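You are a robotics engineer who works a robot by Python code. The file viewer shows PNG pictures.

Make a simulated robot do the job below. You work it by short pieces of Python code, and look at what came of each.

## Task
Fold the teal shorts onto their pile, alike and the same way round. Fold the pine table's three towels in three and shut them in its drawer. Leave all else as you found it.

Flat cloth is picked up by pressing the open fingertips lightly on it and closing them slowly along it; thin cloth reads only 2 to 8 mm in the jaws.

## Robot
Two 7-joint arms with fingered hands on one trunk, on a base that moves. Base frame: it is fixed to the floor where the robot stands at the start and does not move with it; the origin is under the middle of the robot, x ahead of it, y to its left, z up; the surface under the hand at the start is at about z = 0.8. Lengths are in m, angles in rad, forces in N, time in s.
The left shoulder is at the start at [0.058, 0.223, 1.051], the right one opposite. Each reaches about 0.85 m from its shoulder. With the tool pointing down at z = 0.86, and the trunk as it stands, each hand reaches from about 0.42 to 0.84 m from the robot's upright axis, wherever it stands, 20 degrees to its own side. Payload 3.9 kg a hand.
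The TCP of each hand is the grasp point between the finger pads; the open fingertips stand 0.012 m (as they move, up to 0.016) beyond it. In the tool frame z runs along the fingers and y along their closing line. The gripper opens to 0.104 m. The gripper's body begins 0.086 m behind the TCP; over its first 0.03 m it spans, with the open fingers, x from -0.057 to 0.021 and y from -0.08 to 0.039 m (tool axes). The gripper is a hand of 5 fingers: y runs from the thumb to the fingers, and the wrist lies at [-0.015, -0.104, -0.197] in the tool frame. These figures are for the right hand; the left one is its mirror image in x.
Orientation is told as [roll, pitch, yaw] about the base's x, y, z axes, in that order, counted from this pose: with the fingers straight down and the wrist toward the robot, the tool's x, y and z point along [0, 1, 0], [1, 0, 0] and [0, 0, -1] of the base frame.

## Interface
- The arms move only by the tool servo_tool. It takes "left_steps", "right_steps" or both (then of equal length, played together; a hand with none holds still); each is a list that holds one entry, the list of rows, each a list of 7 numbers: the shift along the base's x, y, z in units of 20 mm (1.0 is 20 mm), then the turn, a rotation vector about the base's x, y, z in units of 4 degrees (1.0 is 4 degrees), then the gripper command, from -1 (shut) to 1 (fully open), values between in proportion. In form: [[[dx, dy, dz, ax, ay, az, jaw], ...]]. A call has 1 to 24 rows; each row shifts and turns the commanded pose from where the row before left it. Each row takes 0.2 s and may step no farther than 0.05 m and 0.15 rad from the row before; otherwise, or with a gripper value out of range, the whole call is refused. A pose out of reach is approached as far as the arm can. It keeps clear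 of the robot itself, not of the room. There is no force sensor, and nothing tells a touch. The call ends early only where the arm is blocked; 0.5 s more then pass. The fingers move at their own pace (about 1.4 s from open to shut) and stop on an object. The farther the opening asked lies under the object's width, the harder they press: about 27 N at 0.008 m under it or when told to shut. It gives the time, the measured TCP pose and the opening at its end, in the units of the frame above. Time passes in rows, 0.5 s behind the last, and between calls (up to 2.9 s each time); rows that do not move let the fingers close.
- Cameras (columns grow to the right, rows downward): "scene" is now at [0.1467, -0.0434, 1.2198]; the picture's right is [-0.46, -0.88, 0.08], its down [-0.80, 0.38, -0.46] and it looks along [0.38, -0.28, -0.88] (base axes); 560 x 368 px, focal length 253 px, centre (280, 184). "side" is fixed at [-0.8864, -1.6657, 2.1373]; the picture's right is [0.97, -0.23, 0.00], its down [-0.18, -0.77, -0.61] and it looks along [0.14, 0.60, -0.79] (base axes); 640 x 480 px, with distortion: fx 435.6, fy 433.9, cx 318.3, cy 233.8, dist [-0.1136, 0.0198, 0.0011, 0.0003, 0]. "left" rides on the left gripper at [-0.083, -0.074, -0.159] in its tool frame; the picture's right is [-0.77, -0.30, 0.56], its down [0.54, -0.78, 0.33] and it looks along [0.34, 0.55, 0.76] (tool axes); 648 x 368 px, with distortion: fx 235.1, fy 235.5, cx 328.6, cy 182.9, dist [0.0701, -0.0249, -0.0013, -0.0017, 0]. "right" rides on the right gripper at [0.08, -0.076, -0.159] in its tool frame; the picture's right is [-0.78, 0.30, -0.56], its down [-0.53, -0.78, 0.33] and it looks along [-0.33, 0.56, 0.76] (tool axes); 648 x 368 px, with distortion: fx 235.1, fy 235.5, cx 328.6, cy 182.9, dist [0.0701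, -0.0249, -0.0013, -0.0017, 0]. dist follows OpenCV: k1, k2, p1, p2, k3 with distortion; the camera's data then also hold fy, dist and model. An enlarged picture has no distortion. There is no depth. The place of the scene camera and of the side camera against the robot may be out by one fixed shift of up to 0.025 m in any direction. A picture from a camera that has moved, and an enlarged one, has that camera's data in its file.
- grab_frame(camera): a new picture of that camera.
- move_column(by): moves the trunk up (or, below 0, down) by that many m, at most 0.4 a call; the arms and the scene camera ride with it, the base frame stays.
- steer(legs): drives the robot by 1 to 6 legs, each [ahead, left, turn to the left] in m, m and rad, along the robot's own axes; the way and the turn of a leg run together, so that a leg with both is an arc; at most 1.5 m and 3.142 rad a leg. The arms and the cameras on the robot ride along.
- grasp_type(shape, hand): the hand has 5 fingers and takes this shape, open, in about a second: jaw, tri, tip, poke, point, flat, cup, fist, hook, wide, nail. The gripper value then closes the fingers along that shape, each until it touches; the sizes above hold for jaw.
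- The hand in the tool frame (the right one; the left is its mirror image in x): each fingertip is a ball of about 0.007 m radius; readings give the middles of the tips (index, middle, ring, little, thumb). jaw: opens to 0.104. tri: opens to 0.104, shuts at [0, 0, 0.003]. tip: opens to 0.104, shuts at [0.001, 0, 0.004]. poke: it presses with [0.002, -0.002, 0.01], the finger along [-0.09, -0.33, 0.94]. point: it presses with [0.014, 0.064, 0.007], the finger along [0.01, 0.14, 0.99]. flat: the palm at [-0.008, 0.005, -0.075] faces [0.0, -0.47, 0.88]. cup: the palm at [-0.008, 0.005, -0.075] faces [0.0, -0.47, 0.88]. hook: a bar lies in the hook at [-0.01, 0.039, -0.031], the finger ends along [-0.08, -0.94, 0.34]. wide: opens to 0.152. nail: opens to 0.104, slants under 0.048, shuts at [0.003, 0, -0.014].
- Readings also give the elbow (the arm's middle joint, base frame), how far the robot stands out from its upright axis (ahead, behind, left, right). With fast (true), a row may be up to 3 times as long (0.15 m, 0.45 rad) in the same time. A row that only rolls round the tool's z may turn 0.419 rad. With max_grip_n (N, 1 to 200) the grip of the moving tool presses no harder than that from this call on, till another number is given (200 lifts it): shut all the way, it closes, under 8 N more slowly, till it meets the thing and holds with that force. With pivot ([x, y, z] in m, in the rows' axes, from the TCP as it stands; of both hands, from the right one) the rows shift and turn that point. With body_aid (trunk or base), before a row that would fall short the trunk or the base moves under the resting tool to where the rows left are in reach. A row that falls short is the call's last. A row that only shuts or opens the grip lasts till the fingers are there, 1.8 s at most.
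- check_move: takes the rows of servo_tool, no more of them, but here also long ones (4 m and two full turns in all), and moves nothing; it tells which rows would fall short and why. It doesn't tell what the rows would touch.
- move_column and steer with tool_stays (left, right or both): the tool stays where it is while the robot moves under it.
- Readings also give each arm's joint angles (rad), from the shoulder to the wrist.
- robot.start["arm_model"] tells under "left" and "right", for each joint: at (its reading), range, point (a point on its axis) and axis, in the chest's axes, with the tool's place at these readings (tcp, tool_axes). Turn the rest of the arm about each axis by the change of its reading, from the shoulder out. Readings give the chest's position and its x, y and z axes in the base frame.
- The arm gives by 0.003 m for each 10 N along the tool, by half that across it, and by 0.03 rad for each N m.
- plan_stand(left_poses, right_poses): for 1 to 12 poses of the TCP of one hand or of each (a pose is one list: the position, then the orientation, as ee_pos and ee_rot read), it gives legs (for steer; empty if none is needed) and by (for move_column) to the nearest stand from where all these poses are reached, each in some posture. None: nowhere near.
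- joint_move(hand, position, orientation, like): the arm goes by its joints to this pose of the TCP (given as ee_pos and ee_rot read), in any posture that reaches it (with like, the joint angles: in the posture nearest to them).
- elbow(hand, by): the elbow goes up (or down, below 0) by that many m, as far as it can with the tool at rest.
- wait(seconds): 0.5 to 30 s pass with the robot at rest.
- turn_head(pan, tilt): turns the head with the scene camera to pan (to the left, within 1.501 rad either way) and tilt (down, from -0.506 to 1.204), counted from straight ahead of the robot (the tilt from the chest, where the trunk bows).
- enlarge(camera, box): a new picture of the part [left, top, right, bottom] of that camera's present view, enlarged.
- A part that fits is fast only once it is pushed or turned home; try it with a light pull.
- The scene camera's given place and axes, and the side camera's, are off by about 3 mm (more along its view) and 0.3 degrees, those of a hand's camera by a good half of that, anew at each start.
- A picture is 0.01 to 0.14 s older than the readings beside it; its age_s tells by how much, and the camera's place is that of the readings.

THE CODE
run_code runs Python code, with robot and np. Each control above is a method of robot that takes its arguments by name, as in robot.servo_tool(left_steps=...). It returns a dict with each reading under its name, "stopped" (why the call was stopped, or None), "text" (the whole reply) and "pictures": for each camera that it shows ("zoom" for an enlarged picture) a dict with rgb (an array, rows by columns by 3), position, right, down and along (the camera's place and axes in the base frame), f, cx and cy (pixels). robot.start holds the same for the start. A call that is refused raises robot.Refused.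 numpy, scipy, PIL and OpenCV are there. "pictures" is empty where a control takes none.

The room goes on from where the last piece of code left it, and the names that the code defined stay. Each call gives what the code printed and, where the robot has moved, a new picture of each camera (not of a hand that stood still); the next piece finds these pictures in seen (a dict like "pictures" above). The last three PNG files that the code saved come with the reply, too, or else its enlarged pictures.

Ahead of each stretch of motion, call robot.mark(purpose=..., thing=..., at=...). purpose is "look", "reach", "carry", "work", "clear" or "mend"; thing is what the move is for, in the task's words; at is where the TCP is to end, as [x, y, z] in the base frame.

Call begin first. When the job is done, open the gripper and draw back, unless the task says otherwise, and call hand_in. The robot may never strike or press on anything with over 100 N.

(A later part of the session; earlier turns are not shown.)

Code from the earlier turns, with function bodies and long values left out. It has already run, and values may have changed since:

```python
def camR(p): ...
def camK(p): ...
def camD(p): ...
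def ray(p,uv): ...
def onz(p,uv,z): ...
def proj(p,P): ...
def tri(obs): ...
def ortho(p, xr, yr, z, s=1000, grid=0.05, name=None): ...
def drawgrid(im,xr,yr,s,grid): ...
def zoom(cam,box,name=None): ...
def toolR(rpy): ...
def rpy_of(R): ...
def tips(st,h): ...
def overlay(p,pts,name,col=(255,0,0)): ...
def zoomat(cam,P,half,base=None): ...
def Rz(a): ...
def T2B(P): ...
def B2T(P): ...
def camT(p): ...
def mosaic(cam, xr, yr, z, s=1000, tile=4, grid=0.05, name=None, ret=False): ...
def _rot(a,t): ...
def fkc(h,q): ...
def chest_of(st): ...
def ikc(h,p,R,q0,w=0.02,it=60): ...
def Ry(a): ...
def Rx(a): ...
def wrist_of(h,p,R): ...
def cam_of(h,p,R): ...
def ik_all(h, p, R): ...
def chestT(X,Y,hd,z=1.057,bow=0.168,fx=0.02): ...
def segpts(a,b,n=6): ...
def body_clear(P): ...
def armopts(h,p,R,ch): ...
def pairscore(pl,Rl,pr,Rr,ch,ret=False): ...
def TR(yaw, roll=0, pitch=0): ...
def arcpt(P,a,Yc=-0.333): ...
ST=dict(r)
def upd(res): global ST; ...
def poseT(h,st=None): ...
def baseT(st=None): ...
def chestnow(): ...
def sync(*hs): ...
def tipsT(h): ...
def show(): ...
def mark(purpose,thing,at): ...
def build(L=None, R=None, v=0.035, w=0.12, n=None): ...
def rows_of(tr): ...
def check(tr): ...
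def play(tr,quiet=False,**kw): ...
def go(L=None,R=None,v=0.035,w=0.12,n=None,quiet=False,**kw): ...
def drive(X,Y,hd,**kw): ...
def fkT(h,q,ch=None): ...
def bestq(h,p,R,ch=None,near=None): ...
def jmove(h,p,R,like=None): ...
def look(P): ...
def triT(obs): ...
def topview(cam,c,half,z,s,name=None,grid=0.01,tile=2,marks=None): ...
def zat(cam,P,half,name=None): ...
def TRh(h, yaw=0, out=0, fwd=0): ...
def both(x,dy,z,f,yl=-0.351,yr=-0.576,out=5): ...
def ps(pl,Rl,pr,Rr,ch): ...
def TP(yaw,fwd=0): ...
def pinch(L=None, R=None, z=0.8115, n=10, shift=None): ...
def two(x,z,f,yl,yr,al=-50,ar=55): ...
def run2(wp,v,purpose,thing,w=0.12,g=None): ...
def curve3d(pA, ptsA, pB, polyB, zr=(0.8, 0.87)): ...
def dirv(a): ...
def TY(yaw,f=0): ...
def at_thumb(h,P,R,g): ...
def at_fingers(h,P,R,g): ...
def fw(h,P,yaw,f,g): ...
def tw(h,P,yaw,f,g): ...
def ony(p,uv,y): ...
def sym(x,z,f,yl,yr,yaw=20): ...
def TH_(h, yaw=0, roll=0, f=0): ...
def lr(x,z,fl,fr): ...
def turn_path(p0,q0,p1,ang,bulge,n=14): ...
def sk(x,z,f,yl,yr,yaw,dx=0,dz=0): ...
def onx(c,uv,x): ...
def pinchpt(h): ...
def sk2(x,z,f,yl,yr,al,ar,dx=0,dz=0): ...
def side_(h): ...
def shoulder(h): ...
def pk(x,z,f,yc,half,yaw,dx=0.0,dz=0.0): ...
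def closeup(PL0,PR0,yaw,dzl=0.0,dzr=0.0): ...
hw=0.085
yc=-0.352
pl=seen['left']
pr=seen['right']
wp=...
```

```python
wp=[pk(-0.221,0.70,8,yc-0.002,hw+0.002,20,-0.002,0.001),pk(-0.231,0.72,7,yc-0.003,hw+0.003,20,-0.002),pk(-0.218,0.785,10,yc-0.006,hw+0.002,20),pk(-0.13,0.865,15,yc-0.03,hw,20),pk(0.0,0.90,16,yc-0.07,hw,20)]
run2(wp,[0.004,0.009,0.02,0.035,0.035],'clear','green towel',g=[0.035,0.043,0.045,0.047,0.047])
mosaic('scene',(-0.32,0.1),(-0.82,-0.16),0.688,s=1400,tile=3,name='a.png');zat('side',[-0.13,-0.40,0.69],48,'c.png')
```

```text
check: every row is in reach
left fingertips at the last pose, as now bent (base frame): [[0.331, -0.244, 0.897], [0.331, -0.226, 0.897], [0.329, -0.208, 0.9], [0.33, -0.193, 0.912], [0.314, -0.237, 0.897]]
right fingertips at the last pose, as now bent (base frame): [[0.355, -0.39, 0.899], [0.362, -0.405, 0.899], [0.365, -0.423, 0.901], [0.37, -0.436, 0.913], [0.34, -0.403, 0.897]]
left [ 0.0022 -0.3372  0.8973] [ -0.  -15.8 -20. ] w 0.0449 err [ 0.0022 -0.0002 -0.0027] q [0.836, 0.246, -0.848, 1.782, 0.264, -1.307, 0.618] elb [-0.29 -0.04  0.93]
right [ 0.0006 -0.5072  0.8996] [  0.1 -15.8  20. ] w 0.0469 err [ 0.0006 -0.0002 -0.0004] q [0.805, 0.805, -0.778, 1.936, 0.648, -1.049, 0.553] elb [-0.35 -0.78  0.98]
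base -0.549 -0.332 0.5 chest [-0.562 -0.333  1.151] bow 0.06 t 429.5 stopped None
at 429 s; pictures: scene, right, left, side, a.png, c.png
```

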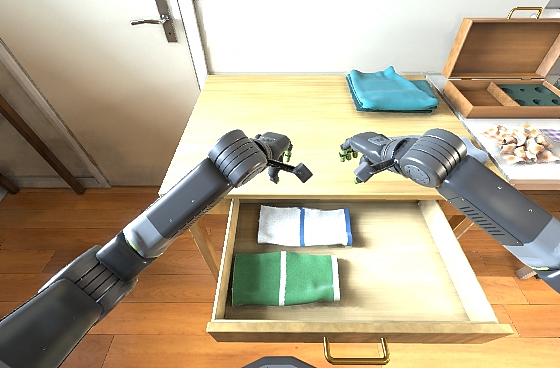

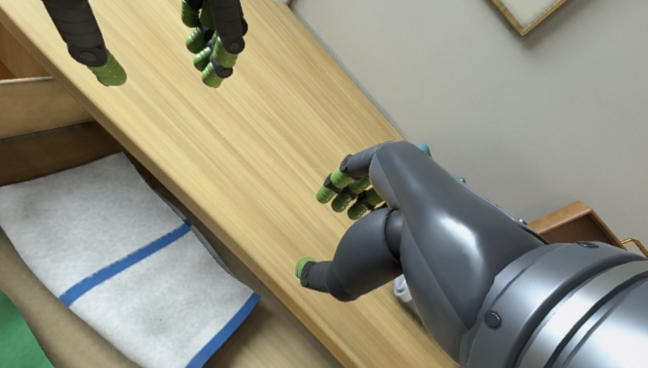

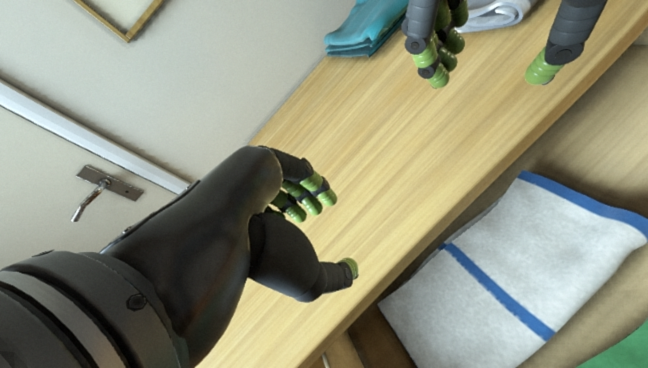

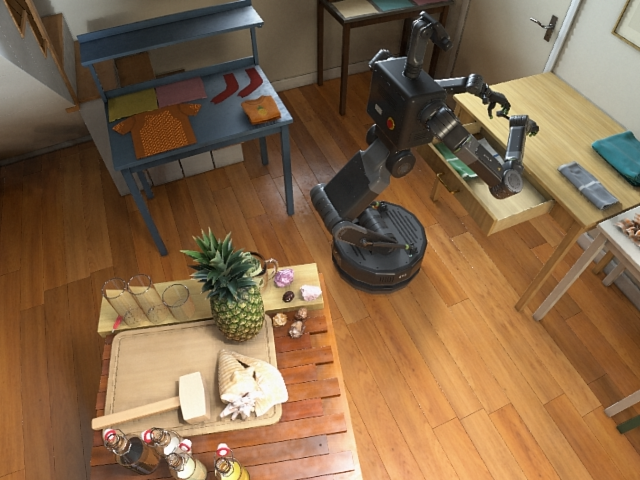

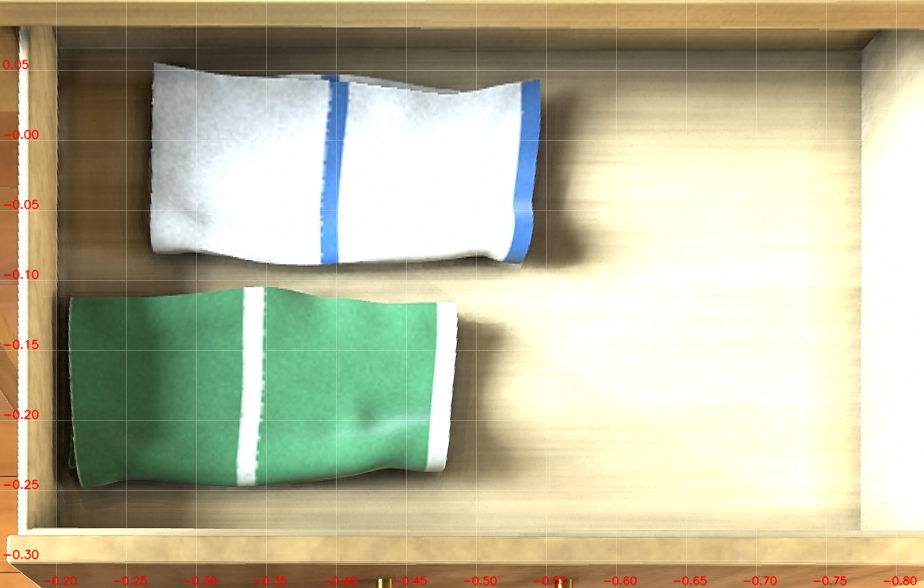

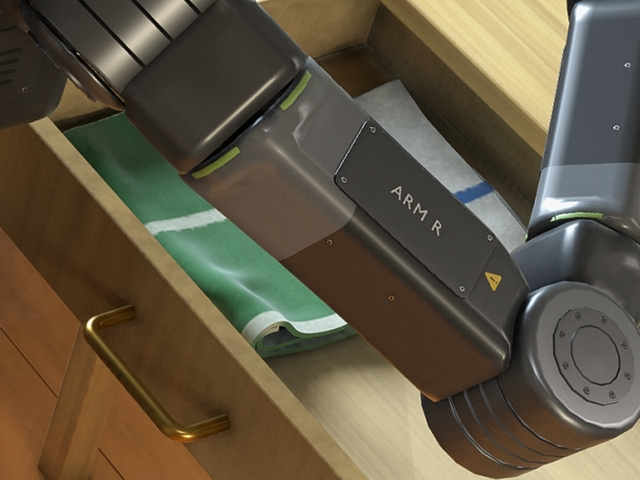

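```python
print([l for l in ST['text'].split('\n') if 'behind' in l][:2] if 'text' in ST else ST.keys())
mark('reach','grey towel',[0.0,-0.86,0.90]);drive(-0.55,-0.68,0)
mosaic('scene',(0.04,0.3),(-1.0,-0.62),0.815,s=2200,tile=4,grid=0.02,name='a.png');mosaic('left',(0.04,0.3),(-1.0,-0.62),0.815,s=2200,tile=3,grid=0.02,name='b.png');zat('side',[0.17,-0.81,0.82],36,'c.png')
```

```text
[]
left [ 0.0011 -0.6864  0.8971] [ -0.  -15.8 -20.5] w 0.0449 err [0. 0. 0.] q [0.836, 0.246, -0.848, 1.782, 0.264, -1.307, 0.618] elb [-0.29 -0.39  0.93]
right [-0.0019 -0.8563  0.8992] [  0.1 -15.8  19.5] w 0.0469 err [0. 0. 0.] q [0.805, 0.806, -0.778, 1.934, 0.648, -1.047, 0.553] elb [-0.35 -1.13  0.98]
base -0.551 -0.674 -0.1 chest [-0.563 -0.678  1.151] bow 0.06 t 432.3 stopped None
at 432 s; pictures: scene, right, left, side, a.png, b.png, c.png
```

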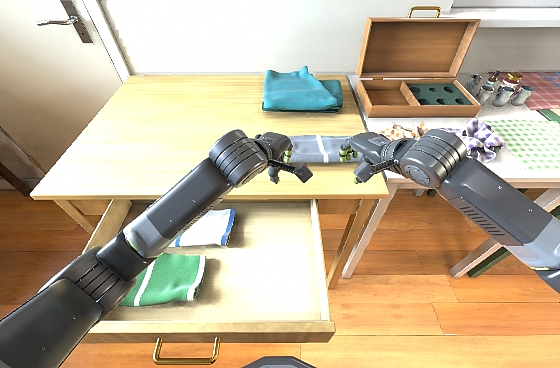

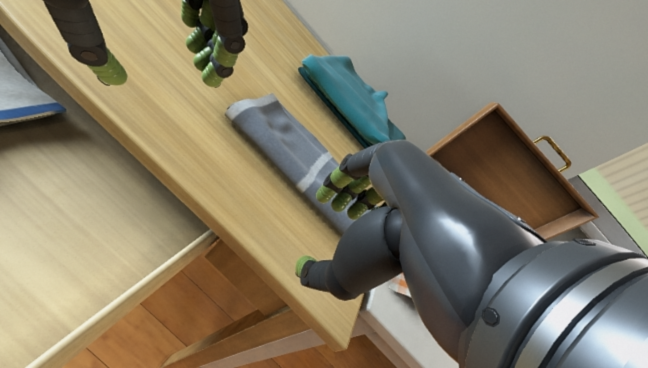

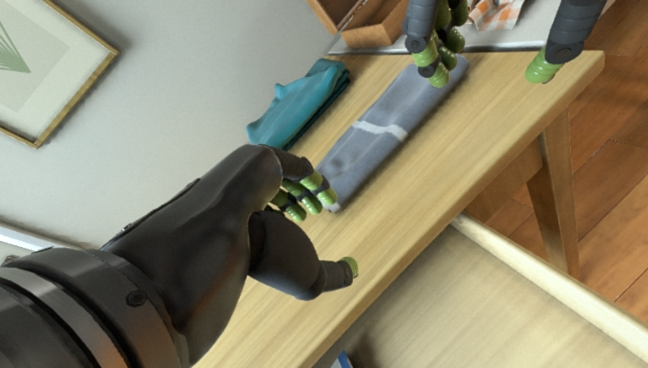

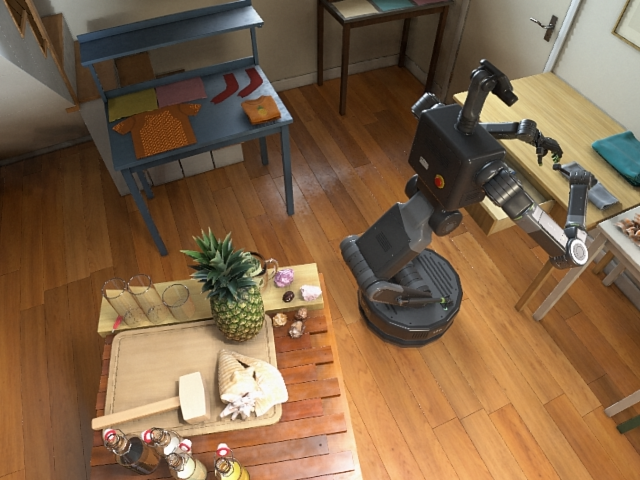

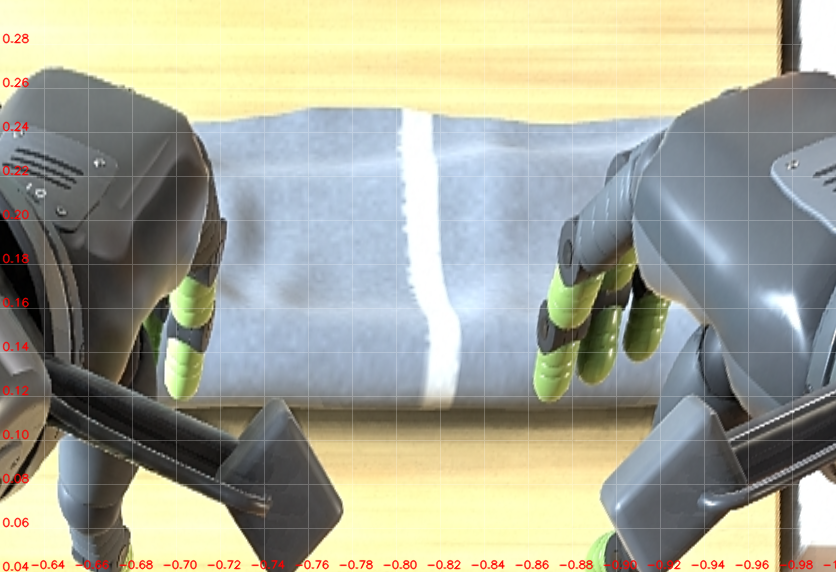

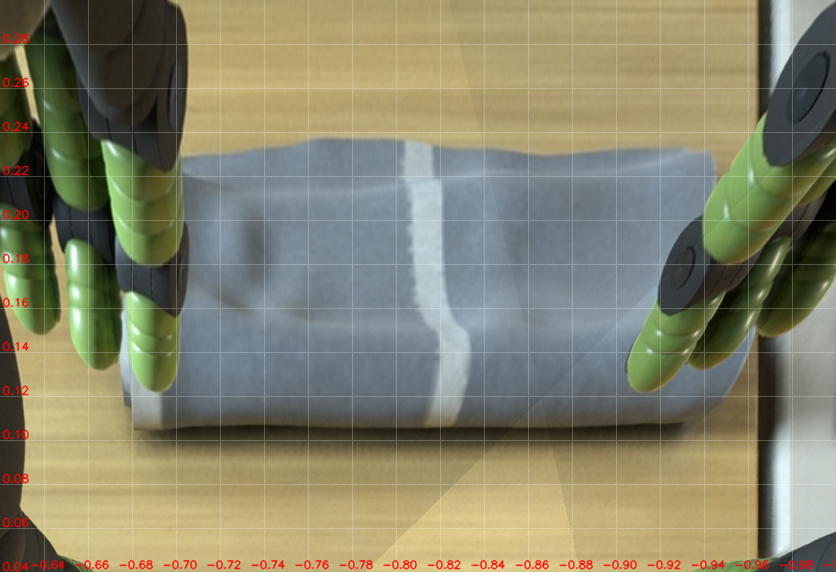

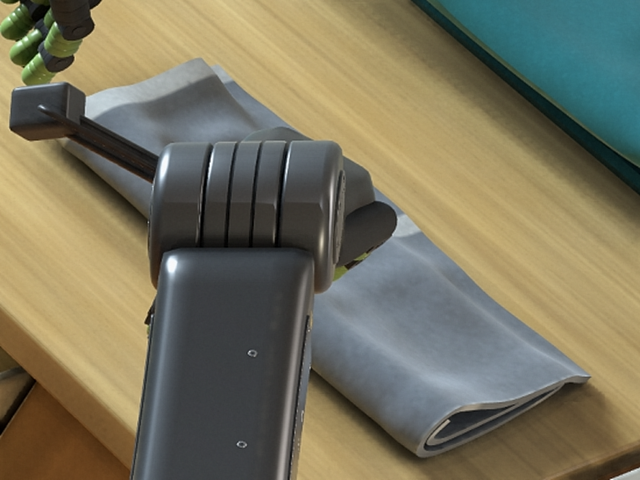

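```python
PL0=np.array([0.1215,-0.717,0.8205]);PR0=np.array([0.1245,-0.894,0.8185])
L=[([0.10,-0.712,0.872],TY(-20,15),0.049),(PL0+[0,0,0.024],TY(-20,15),0.049),(PL0,TY(-20,15),0.049)]
R=[([0.103,-0.888,0.872],TY(20,15),0.049),(PR0+[0,0,0.025],TY(20,15),0.049),(PR0,TY(20,15),0.049)]
tr=build(L=L,R=R,v=[0.028,0.016,0.008]);c=check(tr)
if 'fall short' not in c['text']:
    mark('reach','grey towel',PR0);play(tr);print(tipsT('left'),tipsT('right'))
    zat('right',PL0,75,'a.png');zat('left',PR0,75,'b.png');zat('side',[0.15,-0.92,0.82],22,'c.png')
```

```text
check: every row is in reach
left fingertips at the last pose, as now bent (base frame): [[0.53, -0.598, 0.825], [0.534, -0.581, 0.825], [0.536, -0.564, 0.829], [0.537, -0.55, 0.841], [0.473, -0.582, 0.81]]
right fingertips at the last pose, as now bent (base frame): [[0.559, -0.74, 0.823], [0.568, -0.754, 0.823], [0.576, -0.769, 0.827], [0.581, -0.782, 0.84], [0.511, -0.776, 0.808]]
left [ 0.1212 -0.7163  0.8208] [  0.1 -15.1 -20.1] w 0.0473 err [-0.0003  0.0007  0.0003] q [0.974, 0.014, -0.85, 1.04, 0.284, -0.862, 0.466] elb [-0.26 -0.46  0.96]
right [ 0.1243 -0.8933  0.8208] [  0.1 -15.   20. ] w 0.0488 err [-0.0002  0.0007  0.0023] q [0.934, 0.578, -0.834, 1.229, 0.859, -0.728, 0.099] elb [-0.3  -1.07  0.98]
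base -0.551 -0.674 -0.1 chest [-0.562 -0.678  1.151] bow 0.06 t 434.6 stopped None
[[ 0.1479 -0.7328  0.8251]
 [ 0.1549 -0.7168  0.8253]
 [ 0.1601 -0.7008  0.8294]
 [ 0.1636 -0.6874  0.8413]
 [ 0.0926 -0.7061  0.8101]] [[ 0.151  -0.8773  0.8245]
 [ 0.1582 -0.893   0.8252]
 [ 0.1631 -0.909   0.8294]
 [ 0.1667 -0.9225  0.8417]
 [ 0.0955 -0.9039  0.8094]]
at 435 s; pictures: scene, right, left, side, a.png, b.png, c.png
```

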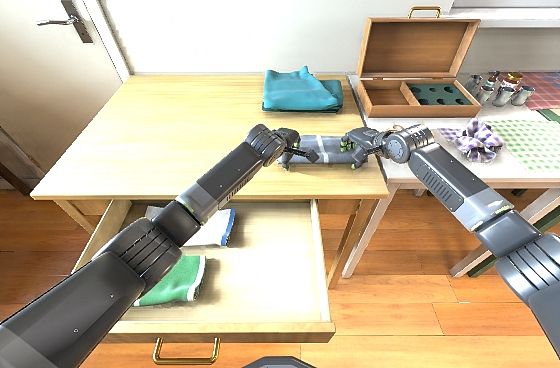

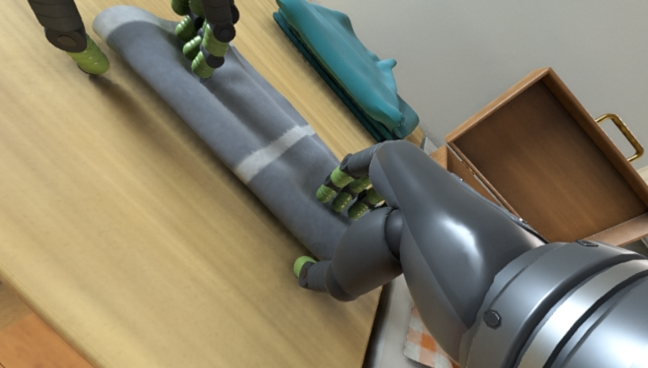

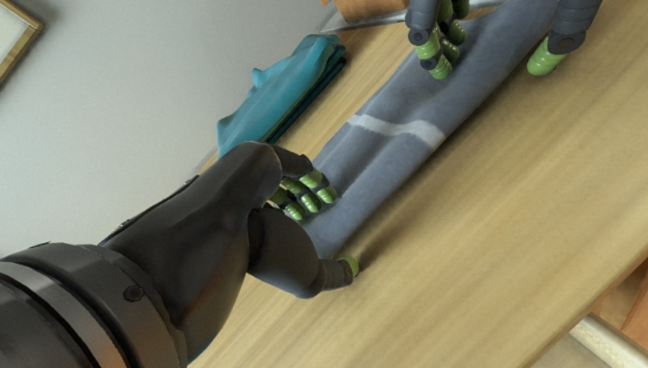

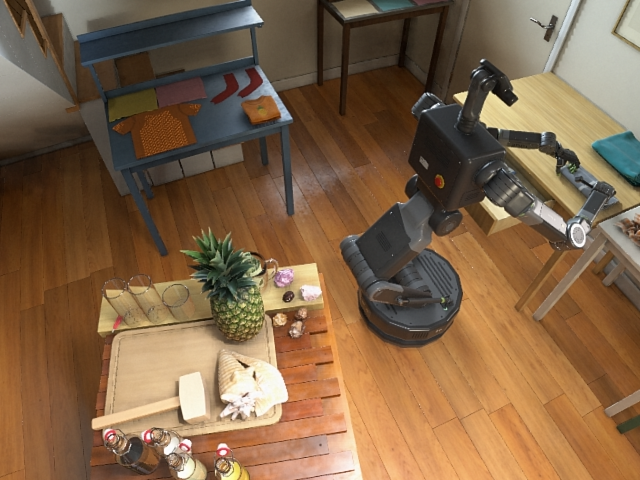

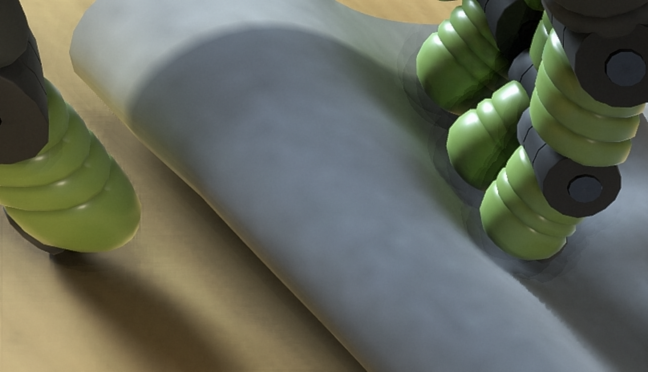

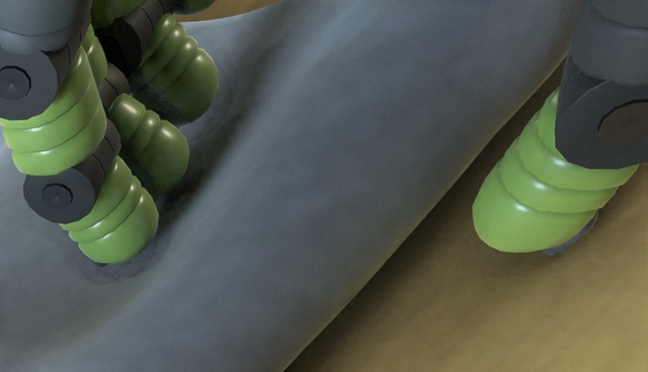

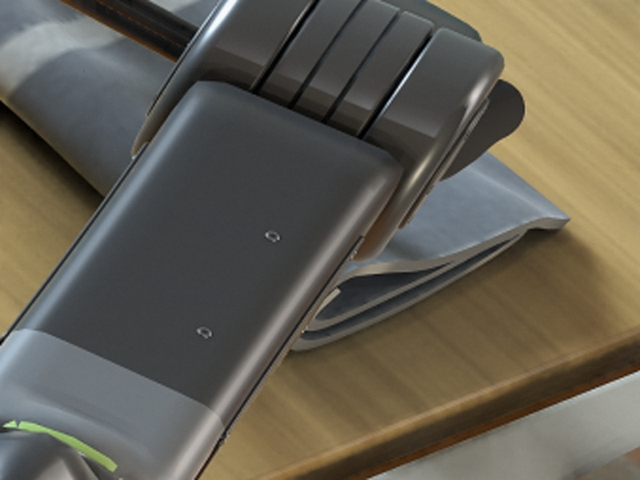

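```python
closeup(PL0,PR0,20,dzl=0.0012)
zat('right',poseT('left')[0],80,'a.png');zat('left',poseT('right')[0],80,'b.png');zat('side',[0.15,-0.92,0.82],22,'c.png')
```

```text
left [ 0.1342 -0.721   0.8215] [  0.  -22.1 -19.8] w 0.0127 err [-0.      0.0006  0.    ] q [0.946, 0.021, -0.867, 1.037, 0.176, -0.726, 0.555] elb [-0.26 -0.46  0.95]
right [ 0.1316 -0.8914  0.8202] [ -0.2 -21.8  20.3] w 0.01 err [ 0.      0.0001 -0.0001] q [0.874, 0.585, -0.803, 1.248, 0.817, -0.586, 0.098] elb [-0.31 -1.07  0.97]
base -0.551 -0.674 -0.1 chest [-0.562 -0.678  1.151] bow 0.06 t 437.6 stopped None
[[ 0.1478 -0.7324  0.8234]
 [ 0.1527 -0.7161  0.8231]
 [ 0.1527 -0.6976  0.8247]
 [ 0.1537 -0.6822  0.8372]
 [ 0.13   -0.7222  0.8201]] [[ 0.1448 -0.8802  0.8207]
 [ 0.1479 -0.8972  0.8215]
 [ 0.1477 -0.9155  0.8233]
 [ 0.1498 -0.9295  0.8355]
 [ 0.1274 -0.8897  0.819 ]]
at 438 s; pictures: scene, right, left, side, a.png, b.png, c.png
```

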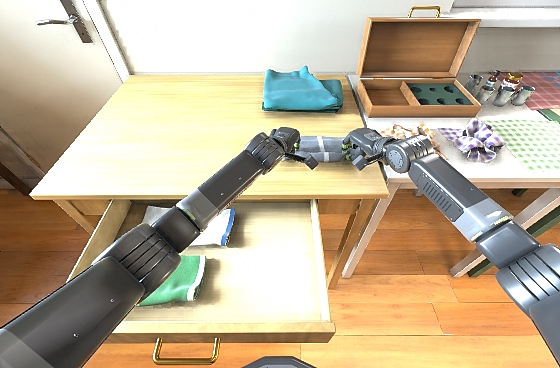

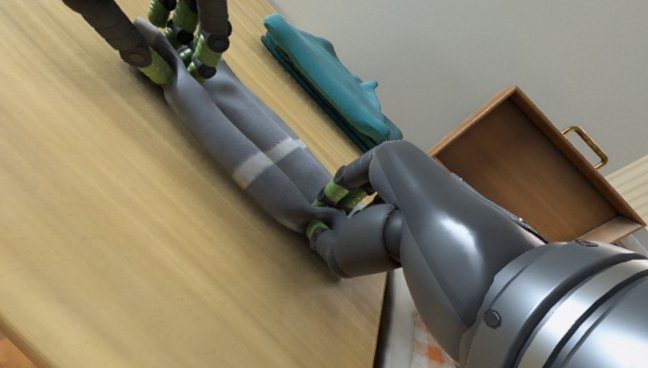

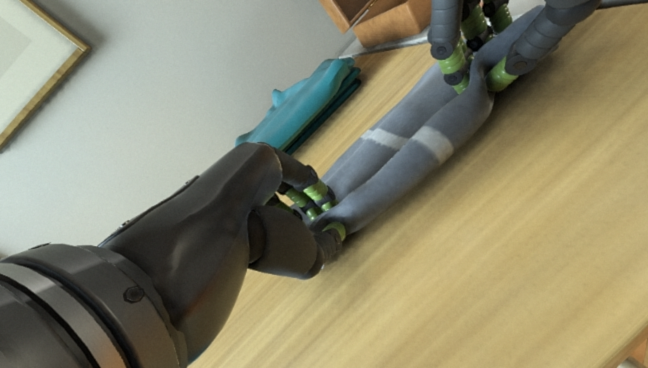

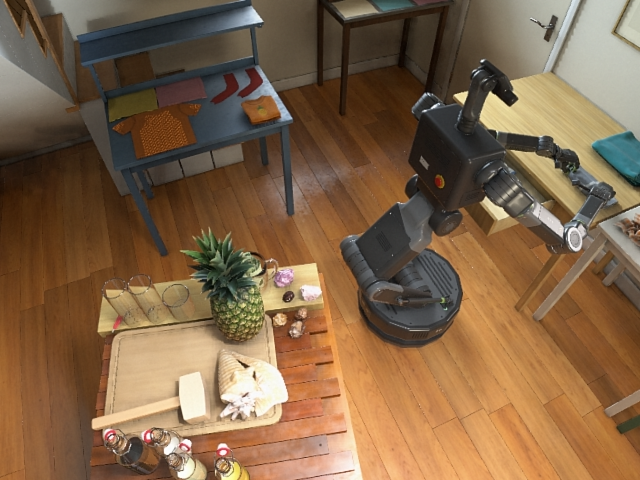

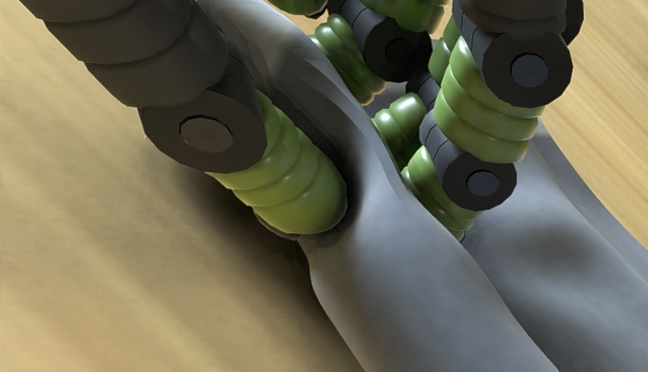

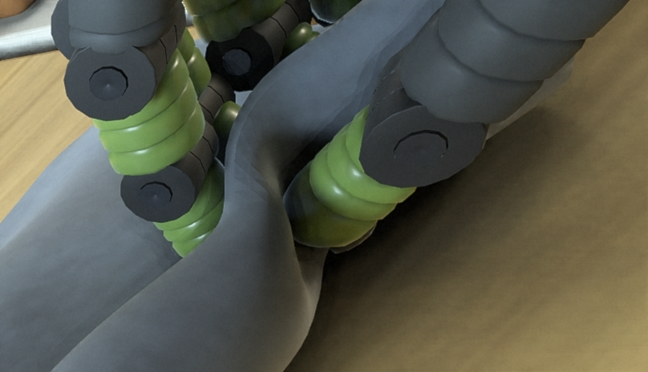

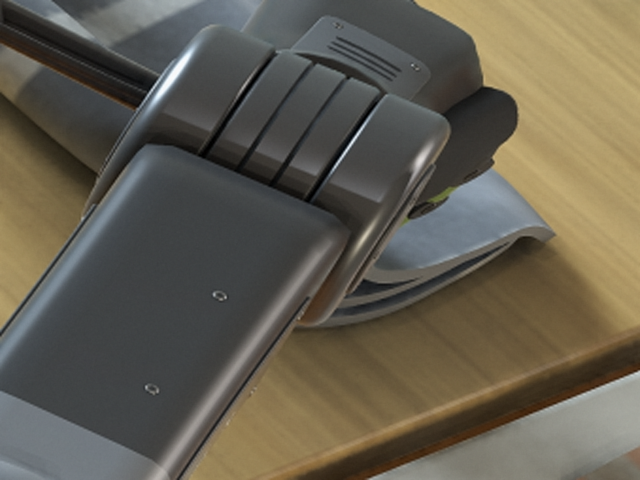

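```python
mosaic('scene',(-0.33,0.1),(-0.86,-0.42),0.675,s=1600,tile=3,grid=0.02,name='b.png')
hw=0.085;yc=-0.630
wp=[pk(0.125,0.847,25,-0.8065,hw,20,0.001,0.0),pk(0.088,0.90,28,-0.792,hw,20,0.0,0.0),pk(0.0,0.922,30,-0.72,hw,20),pk(-0.095,0.895,28,-0.642,hw,20),pk(-0.126,0.825,25,yc,hw,20)]
run2(wp,[0.01,0.018,0.026,0.027,0.018],'carry','grey towel')
zat('scene',[-0.12,-0.64,0.76],105,'a.png')
```

```text
check: every row is in reach
left fingertips at the last pose, as now bent (base frame): [[0.242, -0.47, 0.828], [0.244, -0.453, 0.828], [0.241, -0.435, 0.829], [0.239, -0.419, 0.84], [0.223, -0.462, 0.823]]
right fingertips at the last pose, as now bent (base frame): [[0.268, -0.615, 0.827], [0.275, -0.631, 0.827], [0.278, -0.649, 0.829], [0.281, -0.663, 0.841], [0.253, -0.628, 0.824]]
left [-0.1263 -0.5445  0.8253] [  0.1 -25.  -20.2] w 0.0106 err [-0.0003  0.0005  0.0003] q [0.202, 0.763, -0.672, 2.272, 0.023, -0.916, 0.754] elb [-0.47 -0.24  0.91]
right [-0.1255 -0.7142  0.8252] [ -0.4 -25.1  20.3] w 0.0085 err [0.0005 0.0008 0.0002] q [0.323, 0.48, -0.866, 2.201, -0.162, -1.112, 0.754] elb [-0.43 -1.04  0.86]
base -0.551 -0.674 -0.1 chest [-0.564 -0.676  1.151] bow 0.058 t 443.1 stopped None
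at 443 s; pictures: scene, right, left, side, b.png, a.png
```

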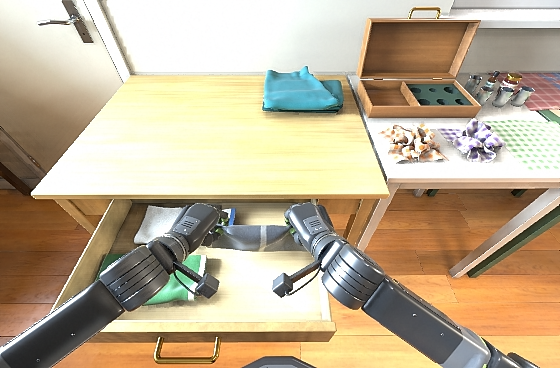

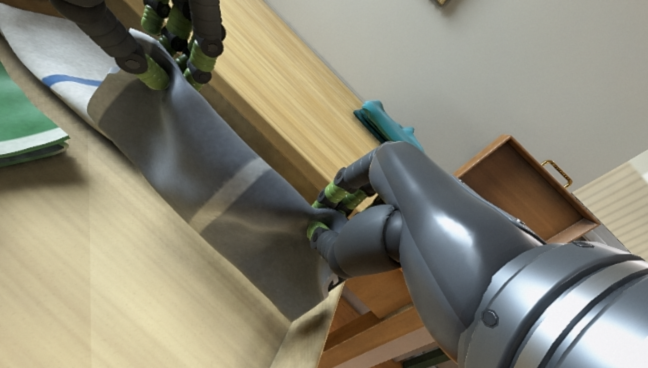

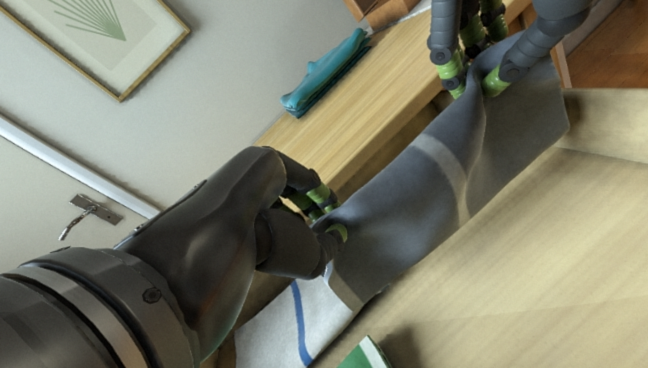

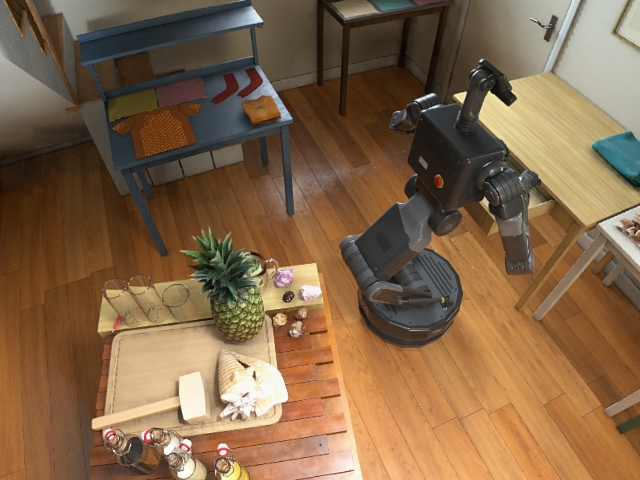

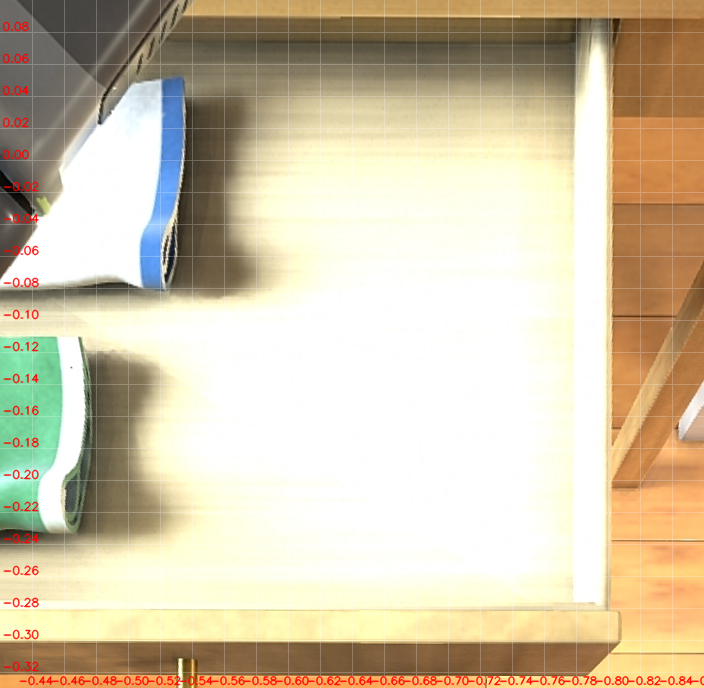

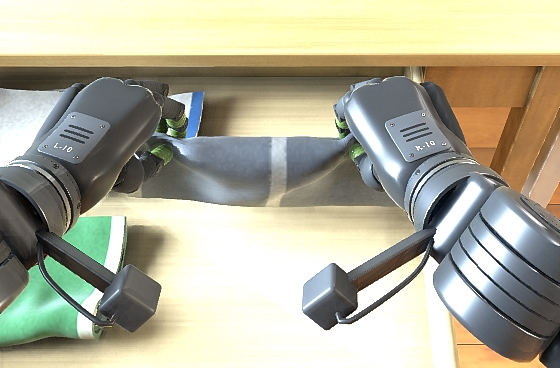

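```python
pl=seen['left'];pr=seen['right']
print('R bottom',triT([(pr,(292,321)),(pl,(569,131))]));print('L bottom',triT([(pr,(89,113)),(pl,(358,313))]))
print('green corner',triT([(pr,(68,137)),(pl,(367,336))]))
print('wall top',[onz(camT(pr),uv,0.756).round(3) for uv in [(340,290),(318,365)]],'seam',[onz(camT(pr),uv,0.675).round(3) for uv in [(290,325),(270,366)]],[onz(camT(pl),uv,0.675).round(3) for uv in [(560,147),(646,163)]])
```

```text
R bottom (array([-0.1329, -0.7579,  0.7313]), [array([-0.2,  0.2]), array([-0.3, -0.2])])
L bottom (array([-0.1359, -0.5048,  0.7526]), [array([-2.3,  1. ]), array([-1.2, -1.8])])
green corner (array([-0.13  , -0.4863,  0.7065]), [array([ 1.3, -0.7]), array([0.8, 1.1])])
wall top [array([-0.086, -0.783,  0.756]), array([-0.162, -0.785,  0.756])] seam [array([-0.098, -0.778,  0.675]), array([-0.143, -0.778,  0.675])] [array([-0.1  , -0.783,  0.675]), array([-0.167, -0.782,  0.675])]
at 443 s; pictures: none, as the robot has not moved
```

```python
yc=-0.631
wp=[pk(-0.129,0.803,23,yc,hw,20),pk(-0.139,0.778,20,yc,hw,20),pk(-0.175,0.745,15,yc,hw,20),pk(-0.202,0.715,10,yc,hw,20),pk(-0.207,0.698,9,yc,hw,20)]
run2(wp,[0.014,0.014,0.016,0.014,0.008],'carry','grey towel')
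zat('scene',[-0.16,-0.62,0.70],105,'a.png')
```

```text
check: every row is in reach
left fingertips at the last pose, as now bent (base frame): [[0.163, -0.485, 0.696], [0.165, -0.467, 0.695], [0.161, -0.45, 0.698], [0.163, -0.435, 0.711], [0.143, -0.478, 0.697]]
right fingertips at the last pose, as now bent (base frame): [[0.188, -0.631, 0.696], [0.194, -0.647, 0.696], [0.197, -0.665, 0.7], [0.204, -0.677, 0.713], [0.173, -0.644, 0.698]]
left [-0.2072 -0.546   0.6993] [ -0.2  -9.1 -20.2] w 0.0103 err [-0.0002 -0.      0.0013] q [0.037, 0.717, -0.777, 2.145, -0.038, -0.929, 0.747] elb [-0.52 -0.25  0.89]
right [-0.2073 -0.7157  0.6995] [-0.4 -9.2 20.3] w 0.007 err [-0.0003  0.0003  0.0015] q [0.168, 0.482, -0.976, 2.07, -0.197, -1.115, 0.805] elb [-0.48 -1.04  0.85]
base -0.551 -0.674 -0.1 chest [-0.565 -0.676  1.151] bow 0.057 t 445.9 stopped None
at 446 s; pictures: scene, right, left, side, a.png
```

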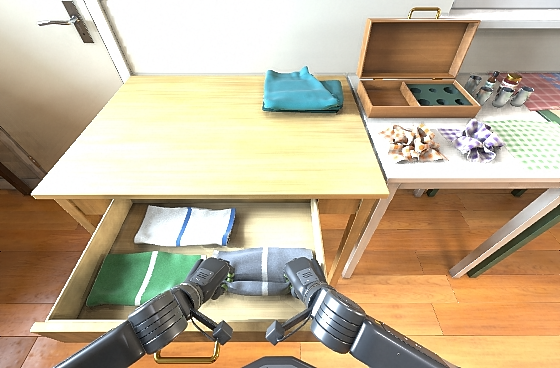

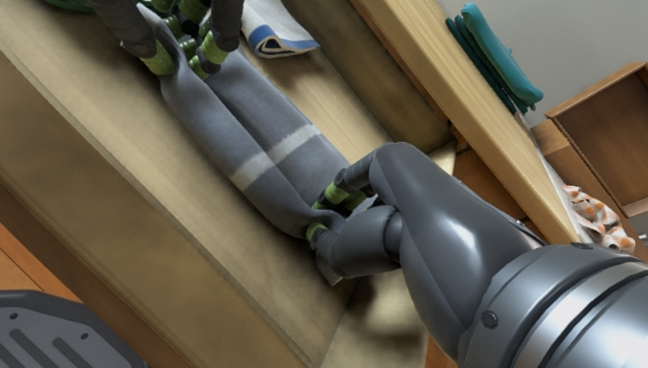

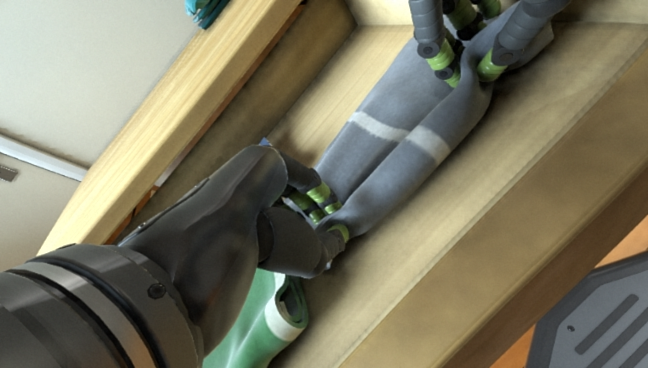

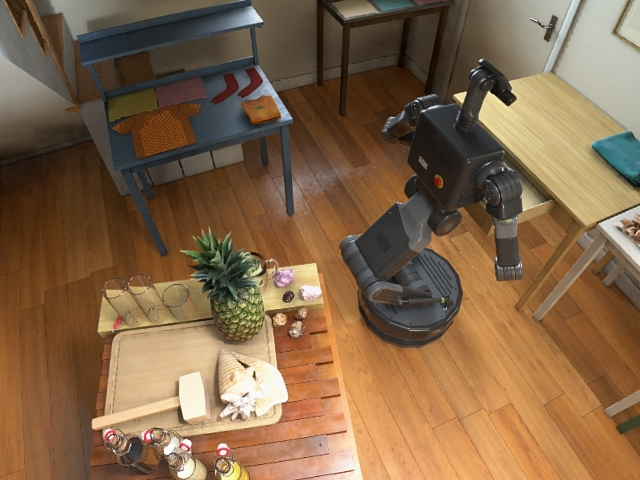

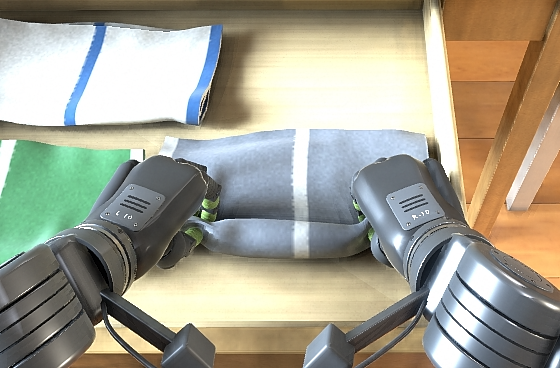

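```python
wp=[pk(-0.22,0.70,8,yc+0.002,hw+0.002,20),pk(-0.23,0.72,7,yc+0.003,hw+0.003,20),pk(-0.222,0.79,10,yc+0.004,hw+0.004,20)]
gs=[0.035,0.043,0.045]
L=[a+(g,) for (a,b),g in zip(wp,gs)]+[([-0.215,-0.43,0.818],TY(-22,22),0.036),([-0.29,-0.36,0.83],TY(-15,48),0.02),([-0.385,-0.375,0.805],TY(-5,66),0.005)]
R=[b+(g,) for (a,b),g in zip(wp,gs)]+[([-0.20,-0.78,0.84],TY(24,18),0.048),([-0.18,-0.86,0.865],TY(28,28),0.052),([-0.17,-0.91,0.87],TY(30,34),0.056)]
tr=build(L=L,R=R,v=[0.004,0.009,0.02,0.032,0.032,0.028]);c=check(tr)
if 'fall short' not in c['text']:
    mark('clear','grey towel',L[-1][0]);play(tr)
    mosaic('scene',(-0.32,0.1),(-0.82,-0.16),0.688,s=1600,tile=4,name='a.png');zat('side',[-0.13,-0.62,0.69],48,'c.png')
```

```text
check: every row is in reach
left fingertips at the last pose, as now bent (base frame): [[-0.048, -0.345, 0.817], [-0.05, -0.327, 0.816], [-0.056, -0.311, 0.812], [-0.069, -0.297, 0.818], [-0.059, -0.342, 0.8]]
right fingertips at the last pose, as now bent (base frame): [[0.255, -0.814, 0.874], [0.265, -0.828, 0.874], [0.27, -0.847, 0.873], [0.274, -0.861, 0.885], [0.245, -0.828, 0.867]]
left [-0.3847 -0.3733  0.805 ] [  0.5 -66.2  -5.2] w 0.005 err [0.0003 0.0017 0.    ] q [-0.979, -0.138, 0.501, 1.955, -0.391, 1.051, 0.682] elb [-0.8  -0.49  0.97]
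right [-0.1703 -0.9089  0.8707] [ -0.2 -34.   30.2] w 0.0546 err [-0.0003  0.0011  0.0007] q [-0.429, 1.251, -0.087, 2.33, -0.066, -0.262, 1.073] elb [-0.56 -1.21  1.05]
base -0.551 -0.674 -0.1 chest [-0.567 -0.677  1.152] bow 0.055 t 451.6 stopped None
at 452 s; pictures: scene, right, left, side, a.png, c.png
```

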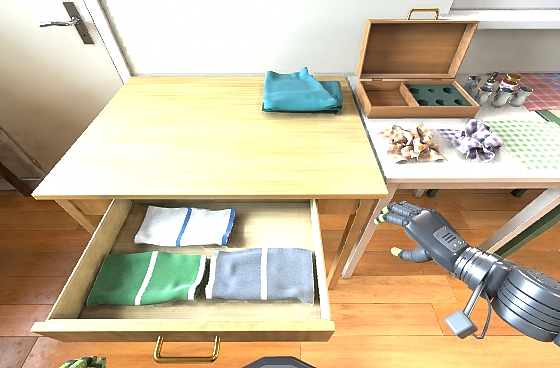

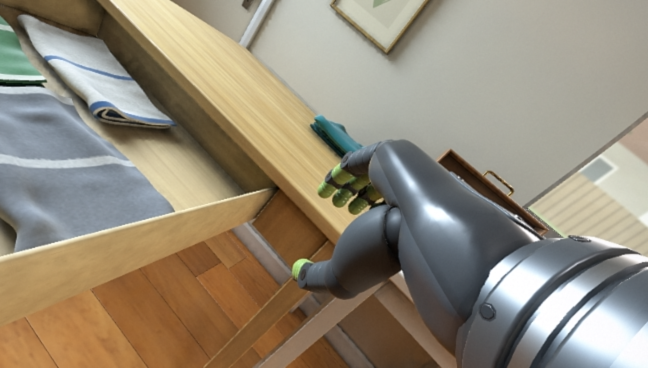

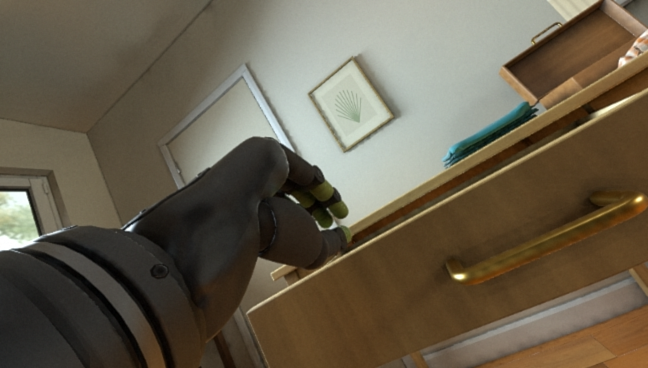

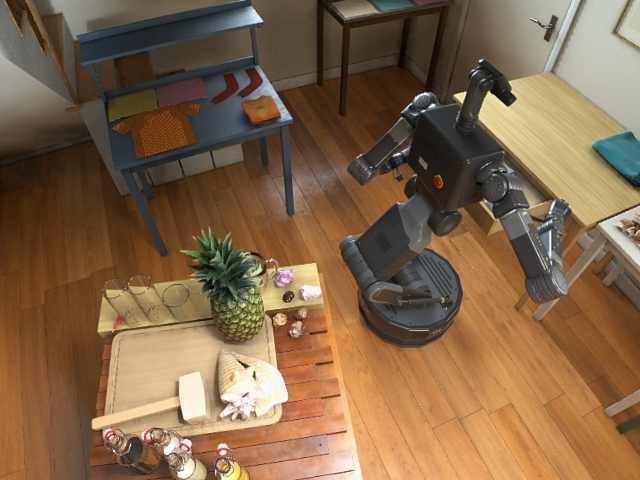

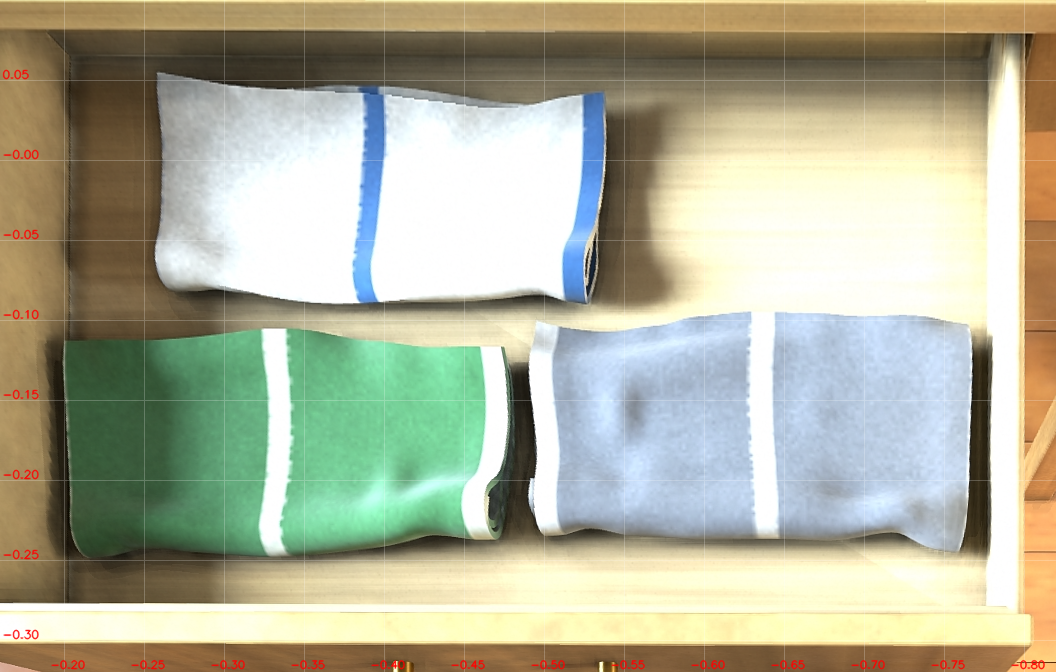

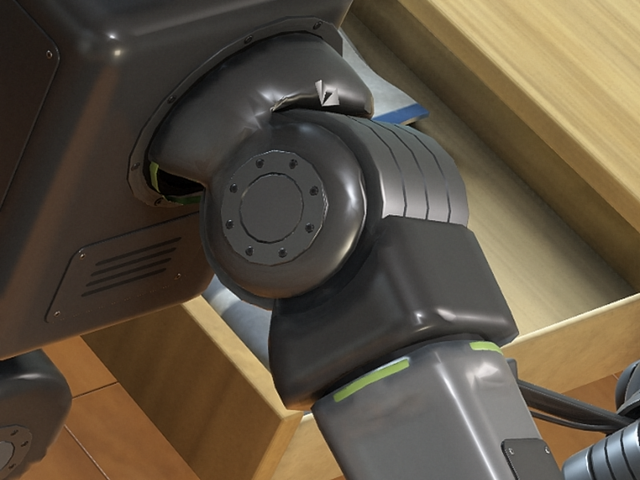

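```python
zat('scene',[-0.17,-0.49,0.69],45,'a.png');zat('right',[-0.1,-0.55,0.69],110,'b.png');zat('scene',[0.5,-0.78,0.85],50,'c.png')
```

```text
at 452 s; pictures: a.png, b.png, c.png
```

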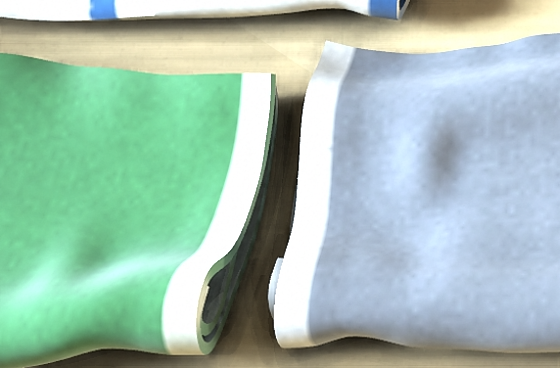

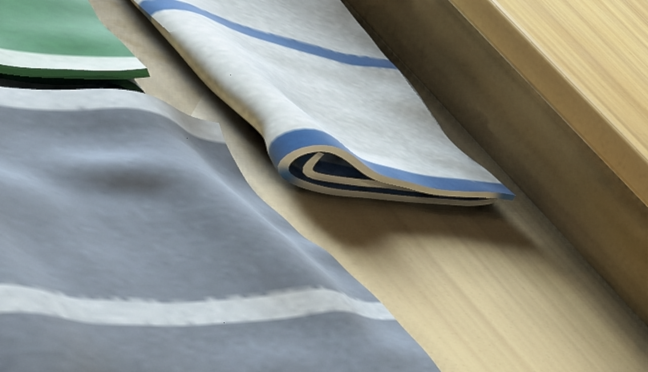

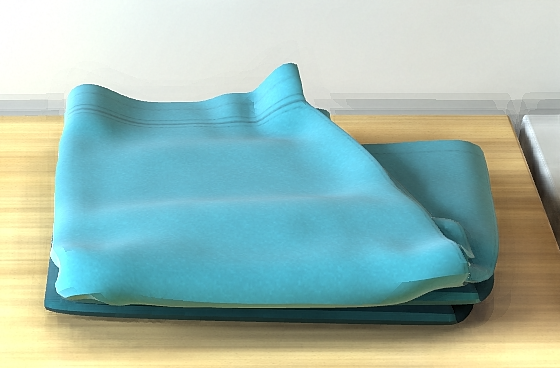

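```python
Rp=TY(-3,66)
L=[([-0.372,-0.385,0.745],Rp,0.0),([-0.35,-0.39,0.712],Rp,0.0),([-0.325,-0.39,0.711],Rp,0.0),([-0.03,-0.39,0.711],Rp,0.0),([0.006,-0.39,0.711],Rp,0.0)]
tr=build(L=L,v=[0.022,0.016,0.009,0.018,0.009]);c=check(tr)
if 'fall short' not in c['text']:
    mark('work','drawer',[0.014,-0.39,0.711]);play(tr);print(tipsT('left'))
    zat('left',[0.02,-0.5,0.72],220,'a.png');zat('scene',[0.02,-0.72,0.72],60,'b.png')
```

```text
check: every row is in reach
left fingertips at the last pose, as now bent (base frame): [[0.337, -0.29, 0.718], [0.336, -0.273, 0.719], [0.33, -0.258, 0.72], [0.318, -0.243, 0.727], [0.328, -0.285, 0.7]]
left [ 0.0044 -0.3893  0.7108] [  0.2 -65.9  -3.2] w 0.0 err [-0.0016  0.0007 -0.0002] q [0.113, 0.232, -0.07, 1.121, 0.096, 0.63, 0.15] elb [-0.49 -0.38  0.83]
right [-0.1702 -0.9087  0.8706] [ -0.2 -34.   30.2] w 0.0546 err [-0.0002  0.0013  0.0006] q [-0.445, 1.251, -0.072, 2.337, -0.07, -0.262, 1.075] elb [-0.56 -1.21  1.05]
base -0.551 -0.674 -0.1 chest [-0.565 -0.677  1.151] bow 0.057 t 458.3 stopped None
[[ 0.0072 -0.3959  0.7113]
 [ 0.009  -0.378   0.7109]
 [ 0.0079 -0.3617  0.7143]
 [-0.0017 -0.3457  0.7213]
 [ 0.0062 -0.3885  0.7193]]
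at 458 s; pictures: scene, left, side, a.png, b.png
```

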